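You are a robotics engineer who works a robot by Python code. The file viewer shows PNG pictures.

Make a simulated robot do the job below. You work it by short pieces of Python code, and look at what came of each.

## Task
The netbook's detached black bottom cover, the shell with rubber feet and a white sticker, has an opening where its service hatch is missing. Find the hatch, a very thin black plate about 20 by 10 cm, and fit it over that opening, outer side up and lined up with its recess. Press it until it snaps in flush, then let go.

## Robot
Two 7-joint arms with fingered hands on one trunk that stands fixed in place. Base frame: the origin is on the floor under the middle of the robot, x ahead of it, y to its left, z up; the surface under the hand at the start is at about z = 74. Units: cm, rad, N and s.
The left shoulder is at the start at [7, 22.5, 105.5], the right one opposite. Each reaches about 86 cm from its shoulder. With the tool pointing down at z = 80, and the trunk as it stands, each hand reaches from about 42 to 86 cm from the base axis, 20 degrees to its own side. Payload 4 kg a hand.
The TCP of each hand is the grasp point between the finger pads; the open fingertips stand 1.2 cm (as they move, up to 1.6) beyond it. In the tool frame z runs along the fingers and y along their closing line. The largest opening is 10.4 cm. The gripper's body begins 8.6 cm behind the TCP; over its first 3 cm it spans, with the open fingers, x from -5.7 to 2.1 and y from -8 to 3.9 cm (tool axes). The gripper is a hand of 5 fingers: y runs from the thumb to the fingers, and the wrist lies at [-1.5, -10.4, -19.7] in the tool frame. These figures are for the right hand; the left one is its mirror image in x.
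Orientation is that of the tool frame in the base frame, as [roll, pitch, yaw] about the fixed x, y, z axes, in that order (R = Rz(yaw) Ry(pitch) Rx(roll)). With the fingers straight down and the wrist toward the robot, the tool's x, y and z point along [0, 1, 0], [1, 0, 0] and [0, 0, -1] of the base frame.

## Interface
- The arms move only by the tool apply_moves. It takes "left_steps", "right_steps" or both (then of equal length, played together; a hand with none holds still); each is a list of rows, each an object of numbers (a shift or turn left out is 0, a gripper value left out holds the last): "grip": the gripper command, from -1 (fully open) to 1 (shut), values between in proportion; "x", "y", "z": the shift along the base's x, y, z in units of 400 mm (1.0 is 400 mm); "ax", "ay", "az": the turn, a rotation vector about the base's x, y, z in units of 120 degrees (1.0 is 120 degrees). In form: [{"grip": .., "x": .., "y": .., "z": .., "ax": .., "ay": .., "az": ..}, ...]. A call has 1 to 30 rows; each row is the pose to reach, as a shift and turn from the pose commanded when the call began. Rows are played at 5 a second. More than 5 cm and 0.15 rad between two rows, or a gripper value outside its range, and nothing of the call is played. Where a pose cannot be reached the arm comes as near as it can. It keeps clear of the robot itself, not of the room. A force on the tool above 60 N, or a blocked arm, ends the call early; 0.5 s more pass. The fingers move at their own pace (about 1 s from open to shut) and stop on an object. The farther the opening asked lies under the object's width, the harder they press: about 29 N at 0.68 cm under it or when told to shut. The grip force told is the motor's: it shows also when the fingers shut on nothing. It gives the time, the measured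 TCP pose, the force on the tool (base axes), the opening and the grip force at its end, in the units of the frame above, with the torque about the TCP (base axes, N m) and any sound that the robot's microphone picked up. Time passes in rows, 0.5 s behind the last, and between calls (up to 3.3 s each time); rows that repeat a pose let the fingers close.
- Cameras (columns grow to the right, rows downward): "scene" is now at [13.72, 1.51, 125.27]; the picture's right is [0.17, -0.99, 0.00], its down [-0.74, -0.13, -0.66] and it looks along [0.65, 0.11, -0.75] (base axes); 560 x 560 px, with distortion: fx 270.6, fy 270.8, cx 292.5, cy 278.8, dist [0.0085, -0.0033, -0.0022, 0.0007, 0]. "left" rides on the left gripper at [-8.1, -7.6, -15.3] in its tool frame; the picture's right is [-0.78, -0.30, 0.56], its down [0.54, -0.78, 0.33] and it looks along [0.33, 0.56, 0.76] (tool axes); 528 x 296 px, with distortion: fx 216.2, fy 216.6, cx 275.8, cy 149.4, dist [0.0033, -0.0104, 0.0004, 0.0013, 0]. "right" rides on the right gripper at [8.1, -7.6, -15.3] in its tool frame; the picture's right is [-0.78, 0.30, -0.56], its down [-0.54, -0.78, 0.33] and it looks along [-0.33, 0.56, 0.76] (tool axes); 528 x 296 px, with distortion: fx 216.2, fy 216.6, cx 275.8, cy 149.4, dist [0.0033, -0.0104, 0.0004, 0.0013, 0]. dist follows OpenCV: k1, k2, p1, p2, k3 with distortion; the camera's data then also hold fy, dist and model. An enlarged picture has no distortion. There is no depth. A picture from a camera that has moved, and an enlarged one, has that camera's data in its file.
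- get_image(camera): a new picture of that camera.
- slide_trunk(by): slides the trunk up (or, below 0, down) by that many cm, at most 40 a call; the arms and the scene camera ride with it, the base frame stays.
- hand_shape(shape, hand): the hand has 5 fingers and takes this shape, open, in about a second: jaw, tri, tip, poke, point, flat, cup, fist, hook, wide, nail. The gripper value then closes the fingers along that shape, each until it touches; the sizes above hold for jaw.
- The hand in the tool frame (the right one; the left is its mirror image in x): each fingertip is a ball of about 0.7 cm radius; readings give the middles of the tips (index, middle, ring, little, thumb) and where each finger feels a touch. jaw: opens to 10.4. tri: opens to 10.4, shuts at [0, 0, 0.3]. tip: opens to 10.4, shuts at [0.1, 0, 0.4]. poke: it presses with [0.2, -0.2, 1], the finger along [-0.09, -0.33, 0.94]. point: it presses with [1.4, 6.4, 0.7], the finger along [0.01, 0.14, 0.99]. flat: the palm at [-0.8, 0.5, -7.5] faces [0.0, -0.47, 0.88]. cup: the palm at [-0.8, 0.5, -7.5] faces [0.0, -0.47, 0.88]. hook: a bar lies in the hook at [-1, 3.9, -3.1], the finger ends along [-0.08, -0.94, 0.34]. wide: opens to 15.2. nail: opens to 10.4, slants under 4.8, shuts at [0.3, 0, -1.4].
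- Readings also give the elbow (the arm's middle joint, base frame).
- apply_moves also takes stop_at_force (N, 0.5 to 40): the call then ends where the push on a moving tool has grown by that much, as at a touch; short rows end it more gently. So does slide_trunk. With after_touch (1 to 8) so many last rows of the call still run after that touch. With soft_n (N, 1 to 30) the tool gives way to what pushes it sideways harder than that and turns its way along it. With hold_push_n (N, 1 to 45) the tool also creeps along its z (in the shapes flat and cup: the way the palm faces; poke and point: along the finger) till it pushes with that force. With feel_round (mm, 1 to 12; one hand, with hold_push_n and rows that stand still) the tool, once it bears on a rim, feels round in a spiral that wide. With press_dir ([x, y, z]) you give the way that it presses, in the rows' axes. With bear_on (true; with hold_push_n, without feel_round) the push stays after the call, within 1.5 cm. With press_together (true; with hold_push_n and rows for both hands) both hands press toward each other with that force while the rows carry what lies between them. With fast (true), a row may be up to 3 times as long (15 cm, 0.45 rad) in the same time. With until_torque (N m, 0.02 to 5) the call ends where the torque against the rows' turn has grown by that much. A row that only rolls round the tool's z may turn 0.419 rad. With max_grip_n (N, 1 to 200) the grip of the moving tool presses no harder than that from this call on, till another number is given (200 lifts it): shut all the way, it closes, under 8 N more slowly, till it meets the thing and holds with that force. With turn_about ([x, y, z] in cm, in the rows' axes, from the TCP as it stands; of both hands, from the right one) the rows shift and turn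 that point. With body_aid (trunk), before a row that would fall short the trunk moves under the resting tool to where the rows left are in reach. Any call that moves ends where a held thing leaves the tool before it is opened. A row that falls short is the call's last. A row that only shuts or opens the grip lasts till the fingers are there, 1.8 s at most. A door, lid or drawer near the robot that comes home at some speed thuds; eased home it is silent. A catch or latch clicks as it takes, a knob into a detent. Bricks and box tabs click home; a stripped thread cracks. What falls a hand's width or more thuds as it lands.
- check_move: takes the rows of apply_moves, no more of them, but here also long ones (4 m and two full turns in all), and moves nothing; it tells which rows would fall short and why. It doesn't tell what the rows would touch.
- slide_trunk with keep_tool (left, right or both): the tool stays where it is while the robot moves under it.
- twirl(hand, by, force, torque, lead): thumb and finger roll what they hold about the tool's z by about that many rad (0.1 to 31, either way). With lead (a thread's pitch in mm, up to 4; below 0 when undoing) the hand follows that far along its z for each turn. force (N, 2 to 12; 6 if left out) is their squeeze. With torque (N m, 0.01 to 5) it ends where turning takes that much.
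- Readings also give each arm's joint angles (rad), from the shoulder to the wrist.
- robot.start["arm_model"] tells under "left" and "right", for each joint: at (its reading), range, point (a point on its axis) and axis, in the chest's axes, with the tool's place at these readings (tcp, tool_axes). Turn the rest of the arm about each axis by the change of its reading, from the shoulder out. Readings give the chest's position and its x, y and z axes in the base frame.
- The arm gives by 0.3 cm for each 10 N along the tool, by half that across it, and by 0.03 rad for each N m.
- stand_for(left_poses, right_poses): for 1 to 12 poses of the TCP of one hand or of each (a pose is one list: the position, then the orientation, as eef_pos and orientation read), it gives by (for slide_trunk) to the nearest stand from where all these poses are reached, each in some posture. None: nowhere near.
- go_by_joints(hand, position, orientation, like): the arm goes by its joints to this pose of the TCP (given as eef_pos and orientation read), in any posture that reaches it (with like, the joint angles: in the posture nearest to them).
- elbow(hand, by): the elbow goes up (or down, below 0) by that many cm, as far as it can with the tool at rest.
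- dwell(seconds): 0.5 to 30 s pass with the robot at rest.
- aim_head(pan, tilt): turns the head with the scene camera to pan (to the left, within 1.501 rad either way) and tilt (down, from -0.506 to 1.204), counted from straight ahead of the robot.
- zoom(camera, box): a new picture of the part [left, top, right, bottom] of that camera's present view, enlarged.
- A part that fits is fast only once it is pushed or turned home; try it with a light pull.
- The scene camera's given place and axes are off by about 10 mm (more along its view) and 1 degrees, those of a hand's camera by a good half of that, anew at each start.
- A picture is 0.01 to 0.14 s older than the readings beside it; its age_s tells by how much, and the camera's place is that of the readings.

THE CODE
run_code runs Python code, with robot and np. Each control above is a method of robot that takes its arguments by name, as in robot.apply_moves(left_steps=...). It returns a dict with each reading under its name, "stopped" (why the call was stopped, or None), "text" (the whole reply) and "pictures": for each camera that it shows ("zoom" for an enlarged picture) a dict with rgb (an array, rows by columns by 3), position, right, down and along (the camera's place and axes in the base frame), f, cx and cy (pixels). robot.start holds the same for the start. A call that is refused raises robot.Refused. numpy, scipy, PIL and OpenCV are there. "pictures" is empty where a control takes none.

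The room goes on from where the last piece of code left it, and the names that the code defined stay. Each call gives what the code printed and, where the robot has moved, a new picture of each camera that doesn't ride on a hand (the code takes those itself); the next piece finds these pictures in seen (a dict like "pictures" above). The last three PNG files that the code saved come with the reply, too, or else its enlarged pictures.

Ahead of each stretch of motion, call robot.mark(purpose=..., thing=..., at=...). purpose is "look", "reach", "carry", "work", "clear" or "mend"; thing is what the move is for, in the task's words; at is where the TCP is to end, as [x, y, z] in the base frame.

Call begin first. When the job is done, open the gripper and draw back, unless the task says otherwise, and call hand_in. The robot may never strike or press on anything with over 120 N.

Request:
begin()

```text
The code runs in /workdir/runs/start0.
time: 0.0
left_eef_pos: [49.02, 32.67, 91.35]
left_orientation: [3.142, -0.001, 1.571]
left_ft_force: [0.1, -0.1, -0.1]
left_moment: [-0.04, 0.01, -0.02]
left_finger_gap: 10.37
left_finger_force: 0.1
left_shape: jaw
left_fingertips: [[-0.6, 5.82, 0.36], [1.14, 5.87, 0.42], [2.78, 6.1, -0.04], [4.3, 5.71, -1.93], [0.0, -5.92, 0.14]]
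left_joint angles: [0.607, 0.656, 0.038, 2.147, 0.738, -2.004, 0.346]
left_elbow: [23.57, 42.87, 84.96]
right_eef_pos: [60.29, -10.14, 99.63]
right_orientation: [3.14, 0.001, 1.571]
right_ft_force: [-0.8, -0.5, 0.2]
right_moment: [0.02, 0.01, -0.02]
right_finger_gap: 10.38
right_finger_force: 0.1
right_shape: jaw
right_fingertips: [[0.59, 5.79, 0.33], [-1.06, 5.89, 0.38], [-2.75, 5.92, 0.03], [-4.26, 5.65, -1.97], [-0.08, -5.94, 0.18]]
right_joint angles: [1.37, 0.377, -0.836, 1.656, 0.787, -1.873, 0.853]
right_elbow: [37.91, -33.28, 100.52]
trunk travel left (down, up): [-55.0, 39.0]
chest position: [0.06, -0.16, 105.48]
chest axes: [[1.0, -0.0002, -0.0002], [0.0002, 1.0, -0.0001], [0.0002, 0.0001, 1.0]]
head pan, tilt: [0.171, 0.848]
at 0 s; pictures: scene
```

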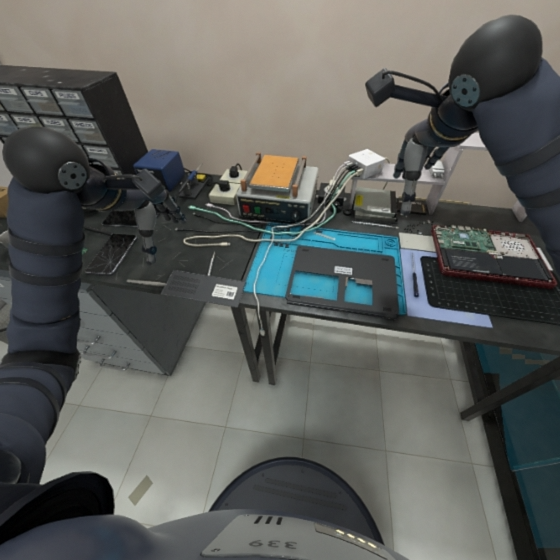

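```python
import numpy as np, cv2
from PIL import Image
print(robot.start.keys())
p=robot.start['pictures']['scene']
print({k:v for k,v in p.items() if k!='rgb'})
z1=robot.zoom(camera='scene',box=[150,240,260,330])
z2=robot.zoom(camera='scene',box=[275,220,415,340])
z3=robot.zoom(camera='scene',box=[80,140,320,350])
for i,z in enumerate([z1,z2,z3]):
    q=z['pictures']['zoom']; print({k:v for k,v in q.items() if k!='rgb'}, q['rgb'].shape)
    Image.fromarray(q['rgb']).save(f'z{i}.png')
print(robot.start['arm_model'])
```

```text
dict_keys(['stopped', 'text', 'time', 'left_eef_pos', 'left_orientation', 'left_ft_force', 'left_moment', 'left_finger_gap', 'left_finger_force', 'left_shape', 'left_fingertips', 'left_joint angles', 'left_elbow', 'right_eef_pos', 'right_orientation', 'right_ft_force', 'right_moment', 'right_finger_gap', 'right_finger_force', 'right_shape', 'right_fingertips', 'right_joint angles', 'right_elbow', 'trunk travel left (down, up)', 'chest position', 'chest axes', 'head pan, tilt', 'pictures', 'arm_model'])
{'position': array([ 13.72,   1.51, 125.27]), 'right': array([ 1.701e-01, -9.854e-01,  1.000e-04]), 'down': array([-0.7387, -0.1276, -0.6618]), 'along': array([ 0.6522,  0.1126, -0.7497]), 'f': 270.6, 'cx': 292.5, 'cy': 278.8, 'fy': 270.8, 'dist': array([ 0.0085, -0.0033, -0.0022,  0.0007,  0.    ]), 'model': 'radial', 'age_s': 0.029}
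{'position': array([ 13.72,   1.51, 125.27]), 'right': array([ 1.701e-01, -9.854e-01,  1.000e-04]), 'down': array([-0.7387, -0.1276, -0.6618]), 'along': array([ 0.6522,  0.1126, -0.7497]), 'f': 1378.3, 'cx': 725.4, 'cy': 247.7, 'age_s': 0.029} (560, 560, 3)
{'position': array([ 13.72,   1.51, 125.27]), 'right': array([ 1.701e-01, -9.854e-01,  1.000e-04]), 'down': array([-0.7387, -0.1276, -0.6618]), 'along': array([ 0.6522,  0.1126, -0.7497]), 'f': 1084.3, 'cx': 70.1, 'cy': 274.9, 'age_s': 0.029} (560, 560, 3)
{'position': array([ 13.72,   1.51, 125.27]), 'right': array([ 1.701e-01, -9.854e-01,  1.000e-04]), 'down': array([-0.7387, -0.1276, -0.6618]), 'along': array([ 0.6522,  0.1126, -0.7497]), 'f': 632.1, 'cx': 495.7, 'cy': 357.5, 'age_s': 0.029} (560, 560, 3)
{'left': {'at': [0.60703, 0.65694, 0.03822, 2.14745, 0.73862, -2.00294, 0.34575], 'range': [[-1.15192, 2.96706], [-0.40143, 2.56563], [-2.56563, 2.56563], [0.03491, 2.51327], [-2.86234, 2.86234], [-2.00713, 2.00713], [-3.00197, 3.00197]], 'point': [[6.98, 15.49, 0.01], [6.98, 22.49, 0.01], [11.45, 28.54, -6.43], [23.51, 42.7, -20.27], [29.41, 40.71, -12.3], [38.49, 34.22, 5.59], [41.8, 34.22, 1.19]], 'axis': [[0.0, -1.0, -0.0001], [0.8212, -0.0001, 0.5706], [-0.4518, -0.6107, 0.6503], [0.3795, -0.7913, -0.4794], [-0.4304, 0.3077, -0.8486], [-0.2709, -0.9408, -0.2038], [-0.6016, 0.0002, 0.7988]], 'slides': [False, False, False, False, False, False, False], 'tcp': [48.93, 32.72, -14.14], 'tool_axes': [[0.0002, 1.0, -0.0001], [1.0, -0.0002, -0.0003], [-0.0003, -0.0001, -1.0]]}, 'right': {'at': [1.36973, 0.37647, -0.83689, 1.65614, 0.78749, -1.87291, 0.85294], 'range': [[-1.15192, 2.96706], [-0.40143, 2.56563], [-2.56563, 2.56563], [0.03491, 2.51327], [-2.86234, 2.86234], [-2.00713, 2.00713], [-3.00197, 3.00197]], 'point':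 [[6.98, -15.51, 0.01], [6.98, -22.51, 0.01], [16.0, -26.15, -1.83], [37.85, -33.26, -4.92], [42.93, -26.74, 0.92], [49.72, -11.58, 13.9], [53.03, -11.58, 9.51]], 'axis': [[0.0, -1.0, -0.0001], [-0.1996, 0.0001, -0.9799], [0.9113, -0.3677, -0.1856], [-0.0932, -0.623, 0.7767], [0.322, 0.7193, 0.6156], [0.6019, -0.6574, 0.4533], [0.6018, 0.0003, -0.7986]], 'slides': [False, False, False, False, False, False, False], 'tcp': [60.17, -10.07, -5.82], 'tool_axes': [[-0.0005, 1.0, 0.0001], [1.0, 0.0005, 0.0], [0.0, 0.0001, -1.0]]}}
at 0 s; pictures: z0.png, z1.png, z2.png
```

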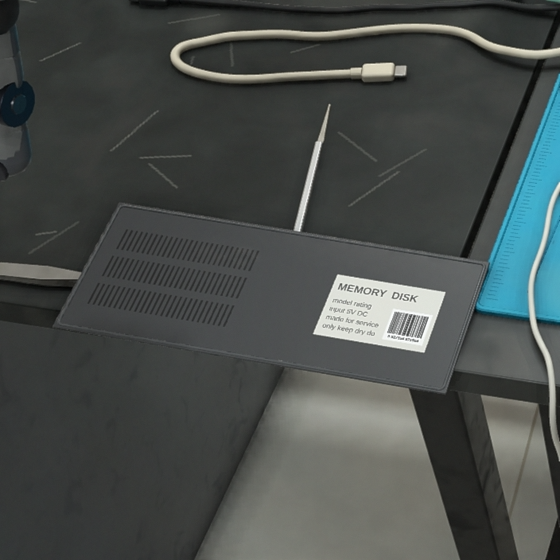

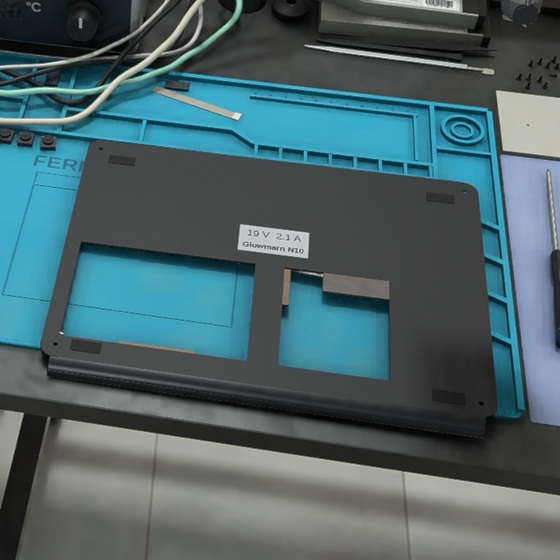

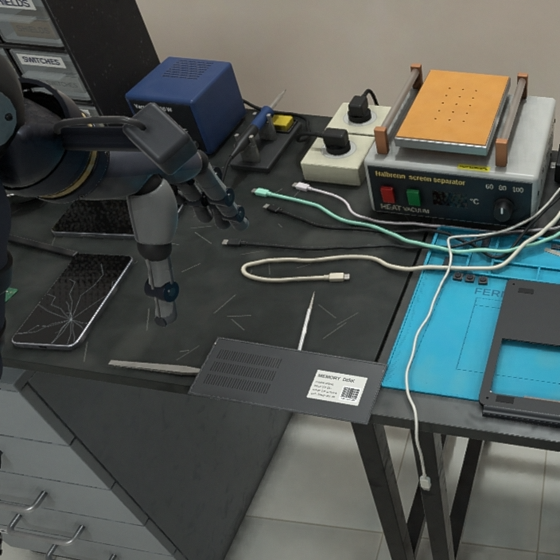

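```python
L0=robot.get_image(camera='left')['pictures']['left']
R0=robot.get_image(camera='right')['pictures']['right']
for n,q in (('L0',L0),('R0',R0)):
    print({k:v for k,v in q.items() if k!='rgb'})
    Image.fromarray(q['rgb']).resize((1056,592),Image.LANCZOS).save(n+'.png')
zc=robot.zoom(camera='scene',box=[285,240,385,320])['pictures']['zoom']
print({k:v for k,v in zc.items() if k!='rgb'})
im=zc['rgb'].astype(float)
im=np.clip((im/255)**0.6*255*1.2,0,255).astype(np.uint8)
Image.fromarray(im).resize((1120,1120),Image.LANCZOS).save('zc.png')
```

```text
{'position': array([ 41.31,  24.73, 106.49]), 'right': array([-0.2982, -0.7763, -0.5554]), 'down': array([-0.7755,  0.5362, -0.3332]), 'along': array([ 0.5565,  0.3314, -0.7619]), 'f': 216.2, 'cx': 275.8, 'cy': 149.4, 'fy': 216.6, 'dist': array([ 0.0033, -0.0104,  0.0004,  0.0013,  0.    ]), 'model': 'radial', 'age_s': 0.027}
{'position': array([ 52.66,  -1.98, 115.  ]), 'right': array([ 0.296 , -0.777 ,  0.5557]), 'down': array([-0.7768, -0.5344, -0.3333]), 'along': array([ 0.5559, -0.3329, -0.7617]), 'f': 216.2, 'cx': 275.8, 'cy': 149.4, 'fy': 216.6, 'dist': array([ 0.0033, -0.0104,  0.0004,  0.0013,  0.    ]), 'model': 'radial', 'age_s': 0.031}
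{'position': array([ 13.72,   1.51, 125.27]), 'right': array([ 1.701e-01, -9.854e-01,  1.000e-04]), 'down': array([-0.7387, -0.1276, -0.6618]), 'along': array([ 0.6522,  0.1126, -0.7497]), 'f': 1516.9, 'cx': 42.1, 'cy': 273.1, 'age_s': 0.029}
at 0 s; pictures: L0.png, R0.png, zc.png
```

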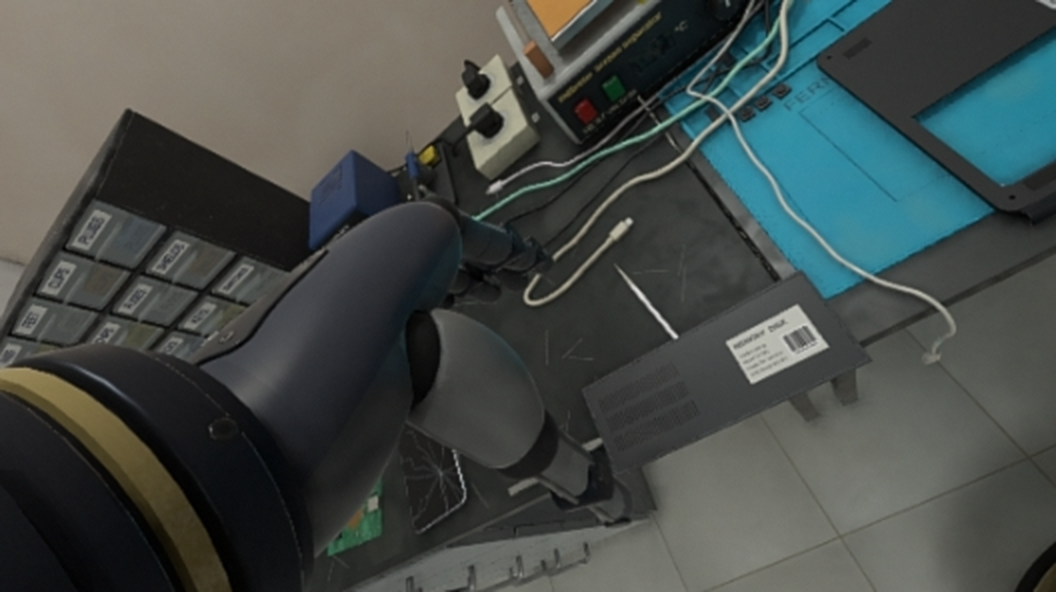

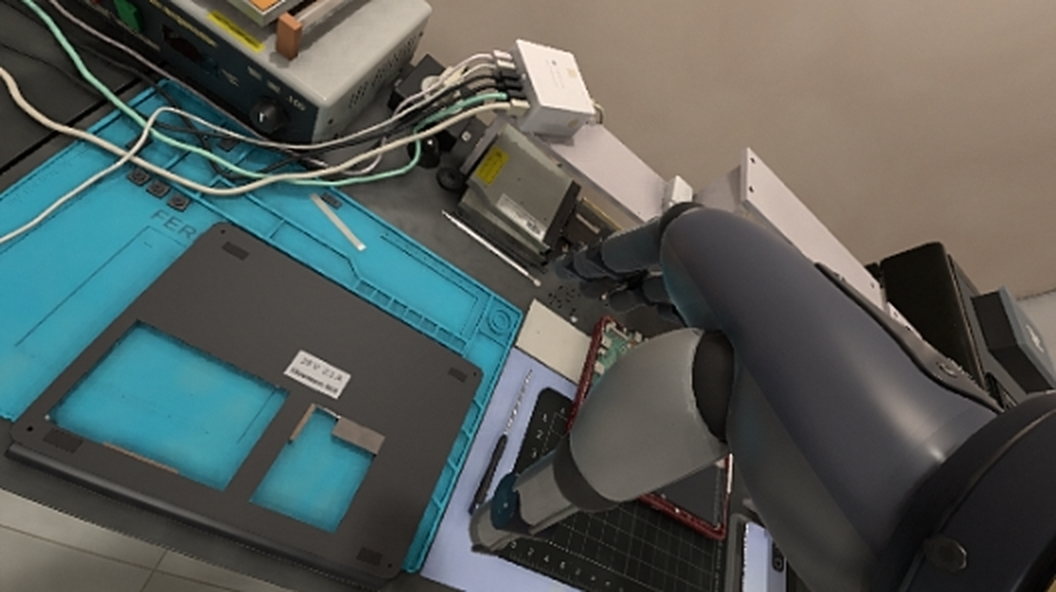

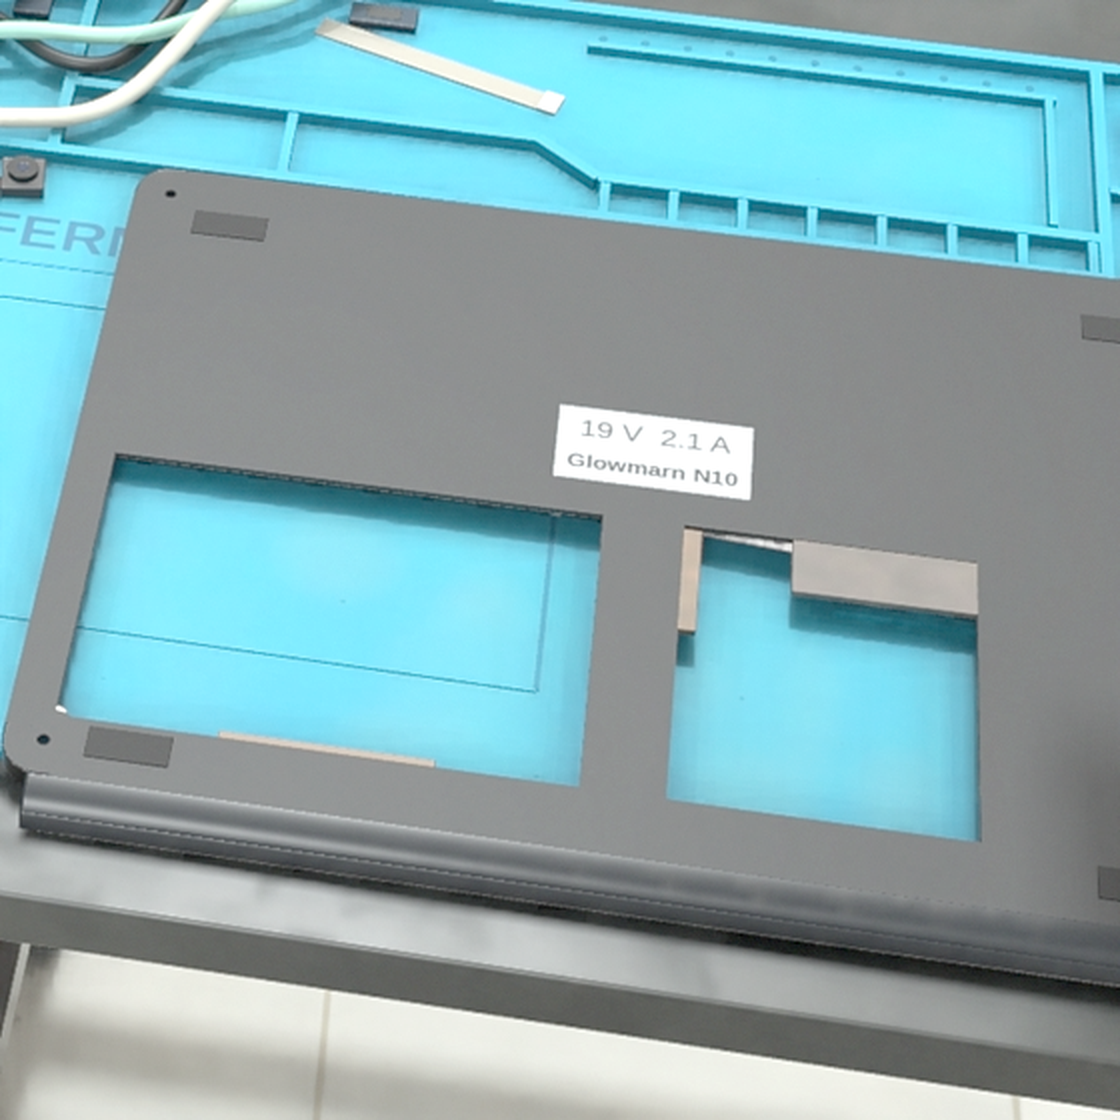

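```python
def enh(rgb,g=0.6,k=1.2,s=2):
    im=np.clip((rgb.astype(float)/255)**g*255*k,0,255).astype(np.uint8)
    return Image.fromarray(im).resize((int(im.shape[1]*s),int(im.shape[0]*s)),Image.LANCZOS)
def Z(cam,box):
    q=robot.zoom(camera=cam,box=box)['pictures']['zoom']
    print(cam,box,q['rgb'].shape,q['f'],q['cx'],q['cy'])
    return q
zr=Z('right',[0,100,250,296])
enh(zr['rgb'],s=3).save('a.png')
zl=Z('left',[280,120,450,250])
enh(zl['rgb'],s=3).save('b.png')
zs=Z('scene',[155,245,250,325])
enh(zs['rgb'],s=2).save('c.png')
```

```text
right [0, 100, 250, 296] (296, 528, 3) 312.2 425.8 73.6
left [280, 120, 450, 250] (296, 528, 3) 492.7 60.4 66.9
scene [155, 245, 250, 325] (560, 560, 3) 1594.5 810.1 242.9
at 0 s; pictures: a.png, b.png, c.png
```

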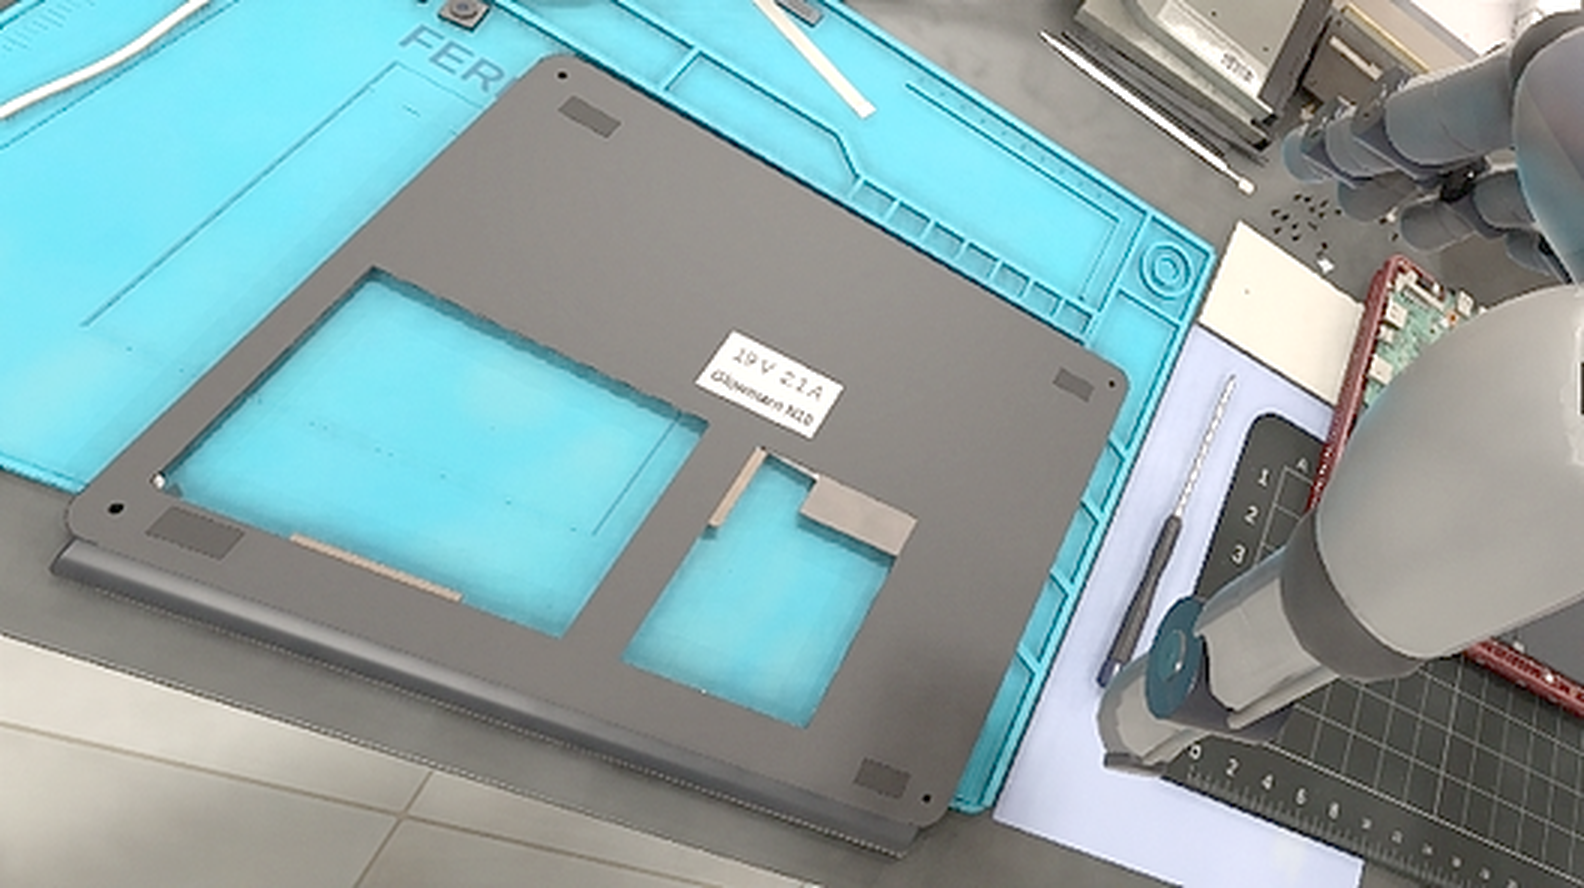

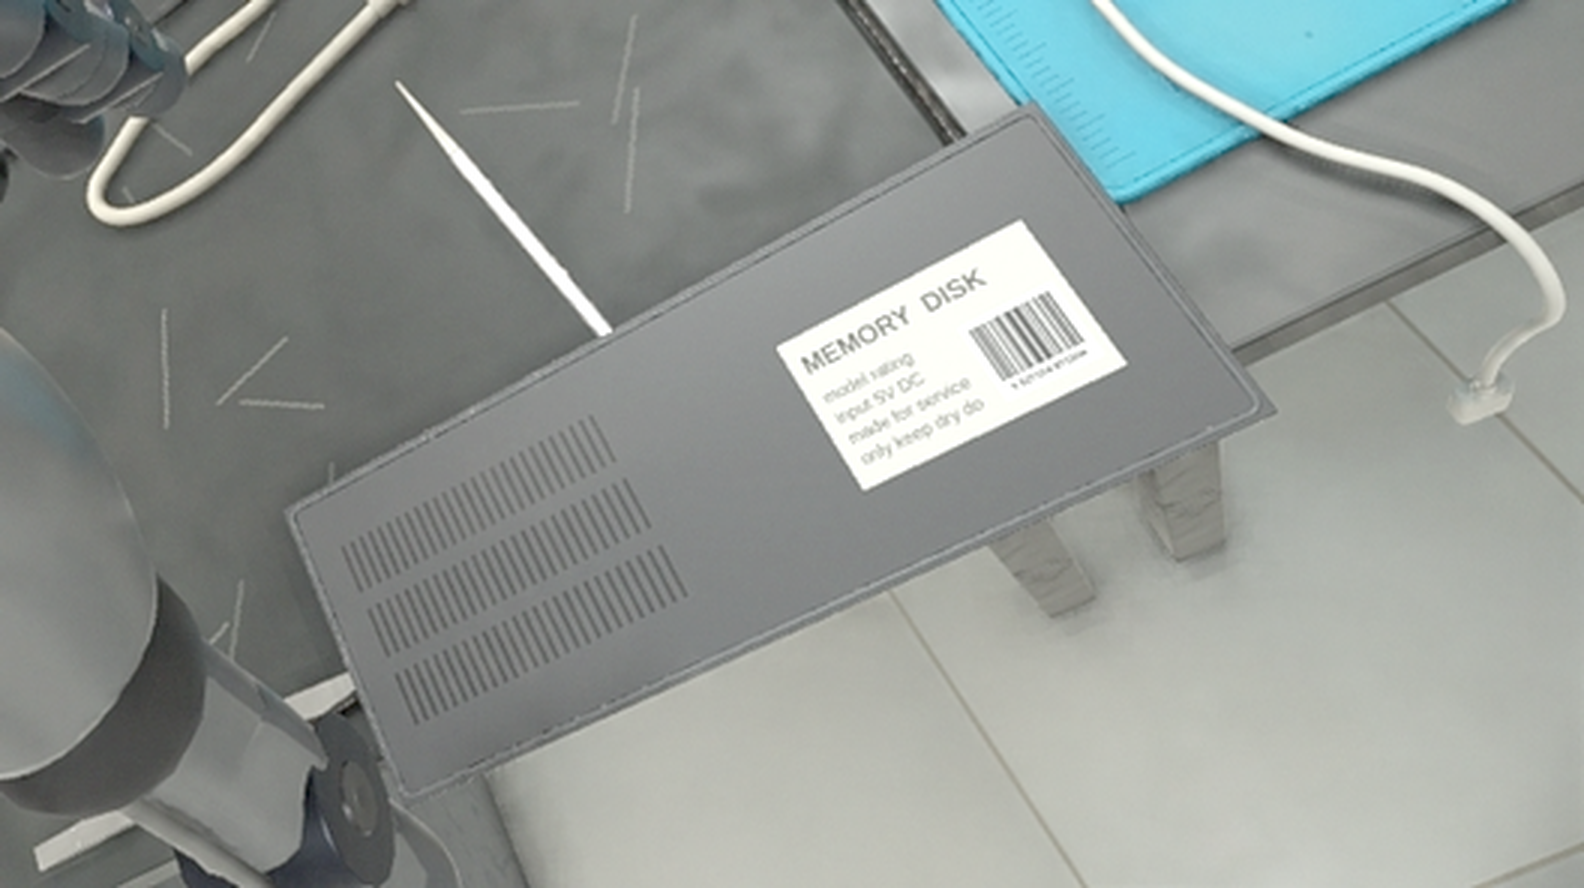

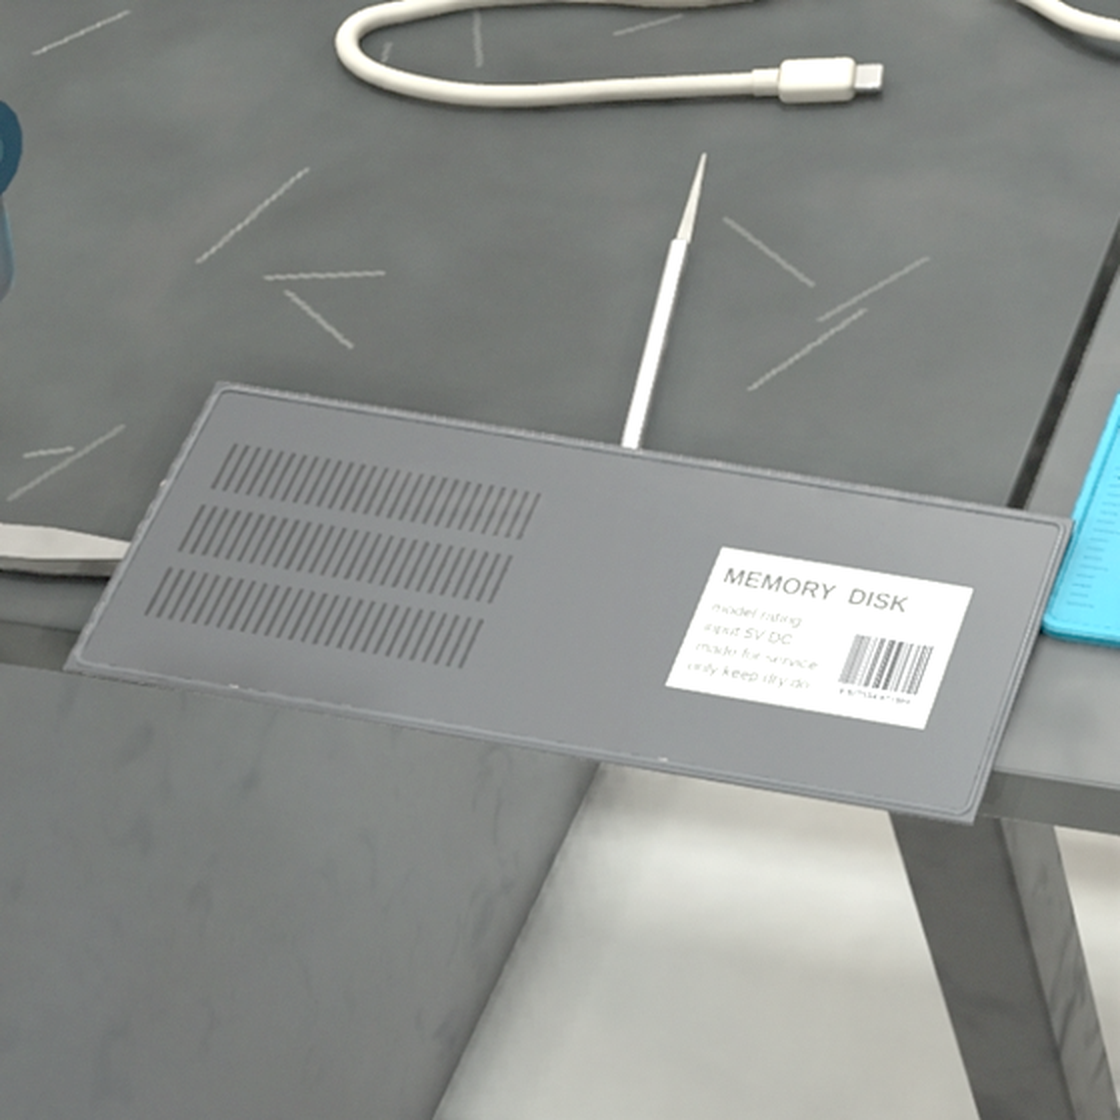

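```python
def ray(q,u,v,s=1):
    u=(u+0.5)/s-0.5; v=(v+0.5)/s-0.5
    fy=q.get('fy',q['f'])
    if 'dist' in q and q['dist'] is not None:
        K=np.array([[q['f'],0,q['cx']],[0,fy,q['cy']],[0,0,1]])
        x,y=cv2.undistortPoints(np.array([[[u,v]]],float),K,np.array(q['dist'],float))[0,0]
    else:
        x=(u-q['cx'])/q['f']; y=(v-q['cy'])/fy
    d=q['along']+x*q['right']+y*q['down']
    return np.array(q['position'],float),d/np.linalg.norm(d)
def onz(r,z):
    o,d=r; return o+d*(z-o[2])/d[2]
def tri(*rs):
    A=np.zeros((3,3));b=np.zeros(3)
    for o,d in rs:
        M=np.eye(3)-np.outer(d,d);A+=M;b+=M@o
    p=np.linalg.solve(A,b)
    return p,[round(float(np.linalg.norm(np.cross(p-o,d))),2) for o,d in rs]
def proj(q,P,s=1):
    d=np.array(P,float)-q['position']
    x=d@q['right']/(d@q['along']);y=d@q['down']/(d@q['along'])
    if 'dist' in q and q['dist'] is not None:
        k1,k2,p1,p2,k3=q['dist'];r2=x*x+y*y;k=1+k1*r2+k2*r2*r2+k3*r2**3
        x,y=x*k+2*p1*x*y+p2*(r2+2*x*x),y*k+p1*(r2+2*y*y)+2*p2*x*y
    return (np.array([q['cx']+q['f']*x,q['cy']+q.get('fy',q['f'])*y])+0.5)*s-0.5
np.set_printoptions(precision=2,suppress=True)
S=dict(TL=(217,381),TR=(1075,519),BR=(974,823),BL=(64,669),l1=(721,547),l2=(973,588),l3=(924,729),l4=(666,685),tip=(704,153))
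Lp=dict(TL=(285,512),TR=(1033,100),BR=(1277,410),BL=(400,812),l1=(777,347),l2=(1022,220),l3=(1127,364),l4=(865,490),tip=(397,82))
for k in S:
    print(k,*tri(ray(zs,*S[k],2),ray(zl,*Lp[k],3)), onz(ray(zs,*S[k],2),75), onz(ray(zl,*Lp[k],3),75))
Sc=dict(a=(116,454),b=(602,516),c=(580,786),d=(58,712),e=(686,525),f=(977,562),g=(981,841),h=(667,797),s1=(171,193),s2=(43,740),k1=(560,404),k2=(753,428),k3=(750,499),k4=(553,474))
Rc=dict(a=(372,266),b=(710,422),c=(562,638),d=(152,483),e=(761,447),f=(917,520),g=(807,727),h=(621,659),s1=(562,75),s2=(116,508),k1=(732,331),k2=(845,385),k3=(812,437),k4=(696,383))
for k in Sc:
    print(k,*tri(ray(zc,*Sc[k],2),ray(zr,*Rc[k],3)), onz(ray(zc,*Sc[k],2),76), onz(ray(zr,*Rc[k],3),76))
```

```text
TL [54.06 38.25 76.55] [0.13, 0.13] [55.28 39.53 75.  ] [54.8  38.84 75.  ]
TR [54.42 20.13 75.08] [0.13, 0.13] [54.62 20.11 75.  ] [54.34 20.2  75.  ]
BR [47.37 20.22 74.08] [0.07, 0.07] [46.82 19.85 75.  ] [47.15 20.39 75.  ]
BL [47.47 38.95 74.86] [0.09, 0.09] [47.34 38.93 75.  ] [47.48 38.8  75.  ]
l1 [52.32 26.91 75.39] [0.01, 0.01] [52.64 27.11 75.  ] [52.45 26.95 75.  ]
l2 [52.37 21.68 75.02] [0.09, 0.09] [52.46 21.64 75.  ] [52.3  21.73 75.  ]
l3 [49.15 21.75 74.47] [0.06, 0.06] [48.83 21.5  75.  ] [48.97 21.84 75.  ]
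l4 [49.12 26.99 74.84] [0.0, 0.0] [49.01 26.91 75.  ] [49.08 26.98 75.  ]
tip [63.06 31.27 75.82] [0.09, 0.09] [63.99 31.74 75.  ] [63.55 31.49 75.  ]
a [59.4   9.12 76.27] [0.48, 0.48] [59.41  8.69 76.  ] [59.56  9.7  76.  ]
b [59.64 -1.63 75.81] [0.47, 0.47] [59.39 -2.08 76.  ] [59.67 -1.17 76.  ]
c [52.15 -1.68 75.77] [0.41, 0.41] [51.92 -2.07 76.  ] [52.2  -1.28 76.  ]
d [52.15  9.12 76.04] [0.46, 0.46] [52.    8.68 76.  ] [52.23  9.61 76.  ]
e [59.62 -3.5  75.84] [0.42, 0.42] [59.44 -3.9  76.  ] [59.64 -3.07 76.  ]
f [59.71 -9.79 75.64] [0.41, 0.41] [ 59.42 -10.13  76.  ] [59.66 -9.3  76.  ]
g [52.25 -9.79 75.52] [0.36, 0.36] [ 51.91 -10.05  76.  ] [52.27 -9.33 76.  ]
h [52.19 -3.47 75.72] [0.38, 0.38] [51.94 -3.82 76.  ] [52.23 -3.08 76.  ]
s1 [67.74  9.18 76.65] [0.5, 0.5] [68.16  8.8  76.  ] [68.17  9.89 76.  ]
s2 [51.36  9.29 76.06] [0.45, 0.45] [51.23  8.85 76.  ] [51.43  9.77 76.  ]
k1 [62.72 -0.46 76.04] [0.49, 0.49] [62.65 -0.94 76.  ] [62.81  0.03 76.  ]
k2 [62.97 -4.85 75.7 ] [0.45, 0.45] [62.64 -5.26 76.  ] [62.93 -4.39 76.  ]
k3 [60.72 -4.84 75.75] [0.44, 0.44] [60.45 -5.25 76.  ] [60.71 -4.39 76.  ]
k4 [60.57 -0.48 75.98] [0.46, 0.46] [60.46 -0.94 76.  ] [60.63 -0.03 76.  ]
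at 0 s; pictures: none, as the robot has not moved
```

```python
def stretch(rgb,lo,hi,s=2):
    im=np.clip((rgb.astype(float)-lo)/(hi-lo)*255,0,255).astype(np.uint8)
    return Image.fromarray(im).resize((int(im.shape[1]*s),int(im.shape[0]*s)),Image.LANCZOS)
zc2=Z('scene',[283,235,376,328])
stretch(zc2['rgb'],20,95).save('a.png')
r1=Z('right',[0,190,88,239]); r2=Z('right',[40,150,128,199]); r3=Z('right',[120,200,208,249]); r4=Z('right',[100,230,188,279])
im=np.vstack([np.hstack([r1['rgb'],r2['rgb']]),np.hstack([r3['rgb'],r4['rgb']])])
stretch(im,20,105,1.5).save('b.png')
```

```text
scene [283, 235, 376, 328] (560, 560, 3) 1630.4 57.4 263.3
right [0, 190, 88, 239] (296, 528, 3) 1172.1 1553.6 -213.5
right [40, 150, 128, 199] (296, 528, 3) 1245.6 1382.4 1.9
right [120, 200, 208, 249] (296, 528, 3) 1284.7 931.4 -298.8
right [100, 230, 188, 279] (296, 528, 3) 1270.6 1044.8 -472.0
at 0 s; pictures: a.png, b.png
```

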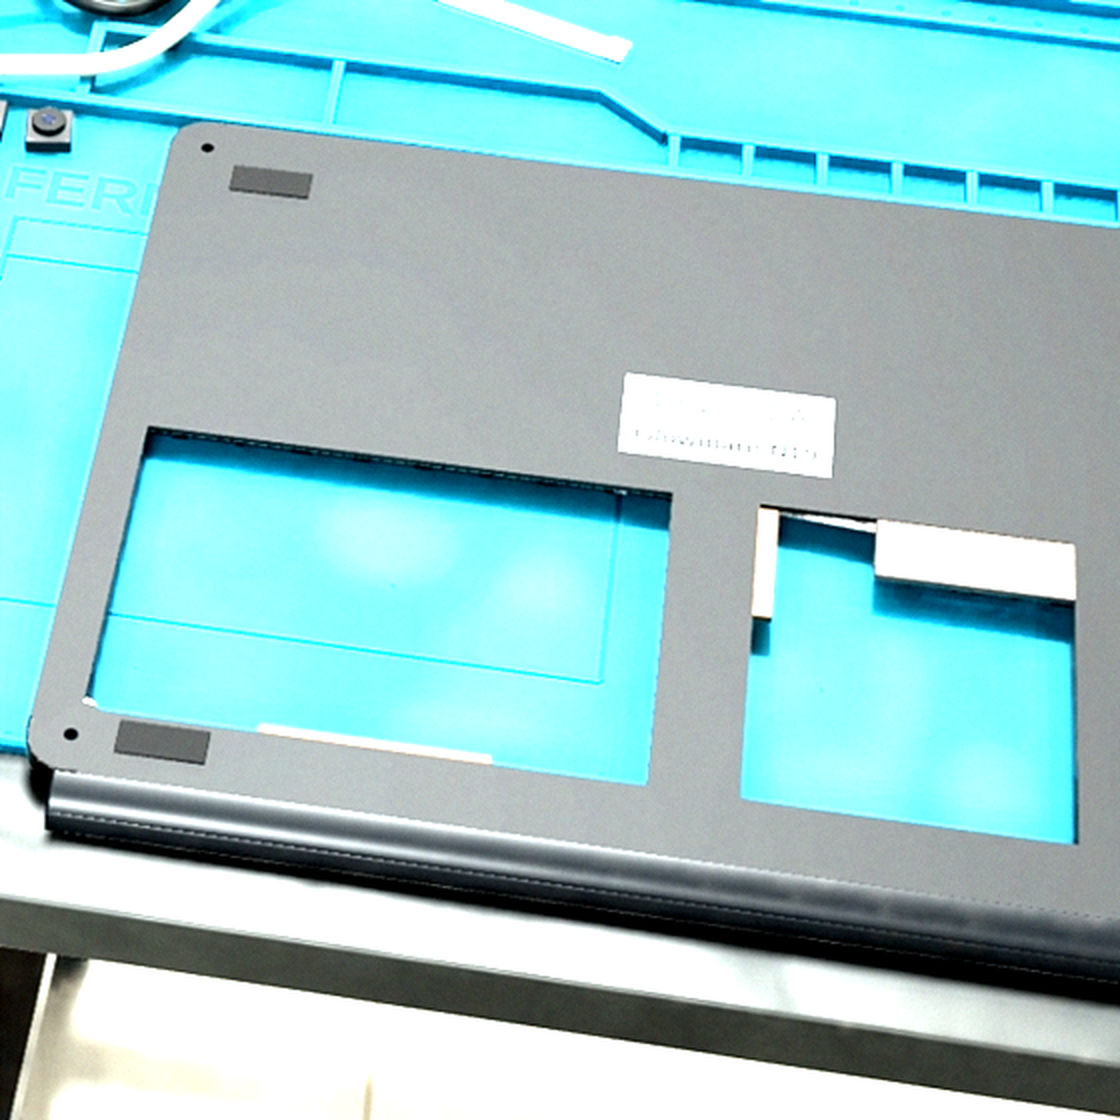

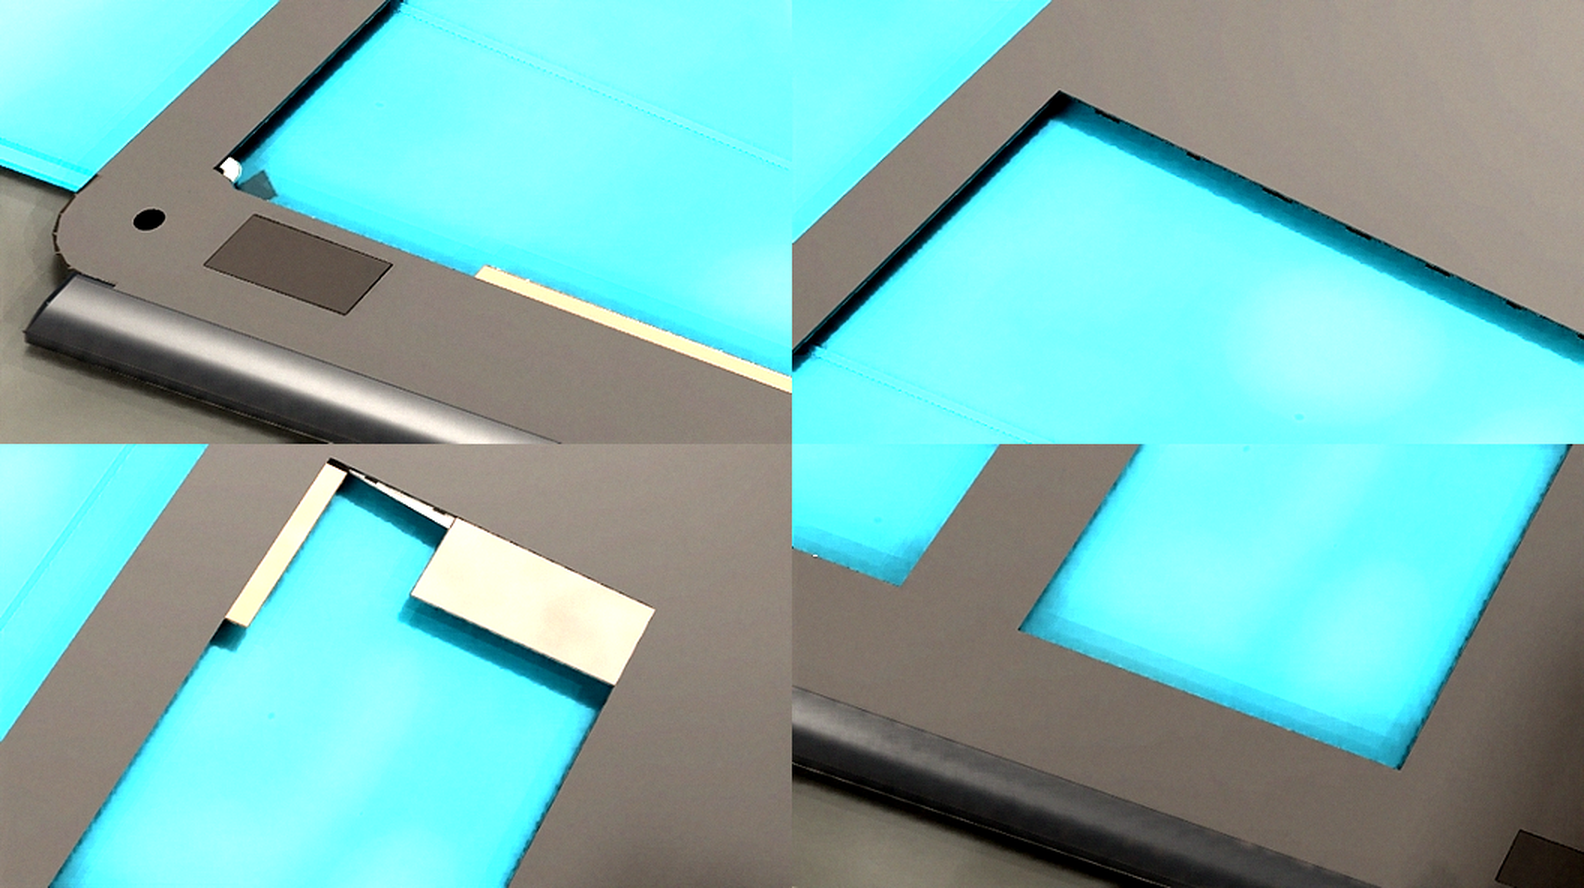

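```python
l1=Z('left',[270,180,358,229]); l2=Z('left',[360,125,448,174]); l3=Z('left',[270,210,358,259]); l4=Z('left',[360,160,448,209])
im=np.vstack([np.hstack([l1['rgb'],l2['rgb']]),np.hstack([l3['rgb'],l4['rgb']])])
stretch(im,10,130,1.5).save('a.png')
s1=Z('scene',[110,235,203,328]); stretch(s1['rgb'],10,120).save('b.png')
s2=Z('scene',[190,250,283,343]); stretch(s2['rgb'],10,120).save('c.png')
```

```text
left [270, 180, 358, 229] (296, 528, 3) 1299.2 35.0 -182.2
left [360, 125, 448, 174] (296, 528, 3) 1296.6 -503.8 147.4
left [270, 210, 358, 259] (296, 528, 3) 1299.2 35.0 -361.9
left [360, 160, 448, 209] (296, 528, 3) 1295.2 -503.3 -61.6
scene [110, 235, 203, 328] (560, 560, 3) 1628.9 1097.7 262.5
scene [190, 250, 283, 343] (560, 560, 3) 1627.4 616.8 172.9
at 0 s; pictures: a.png, b.png, c.png
```

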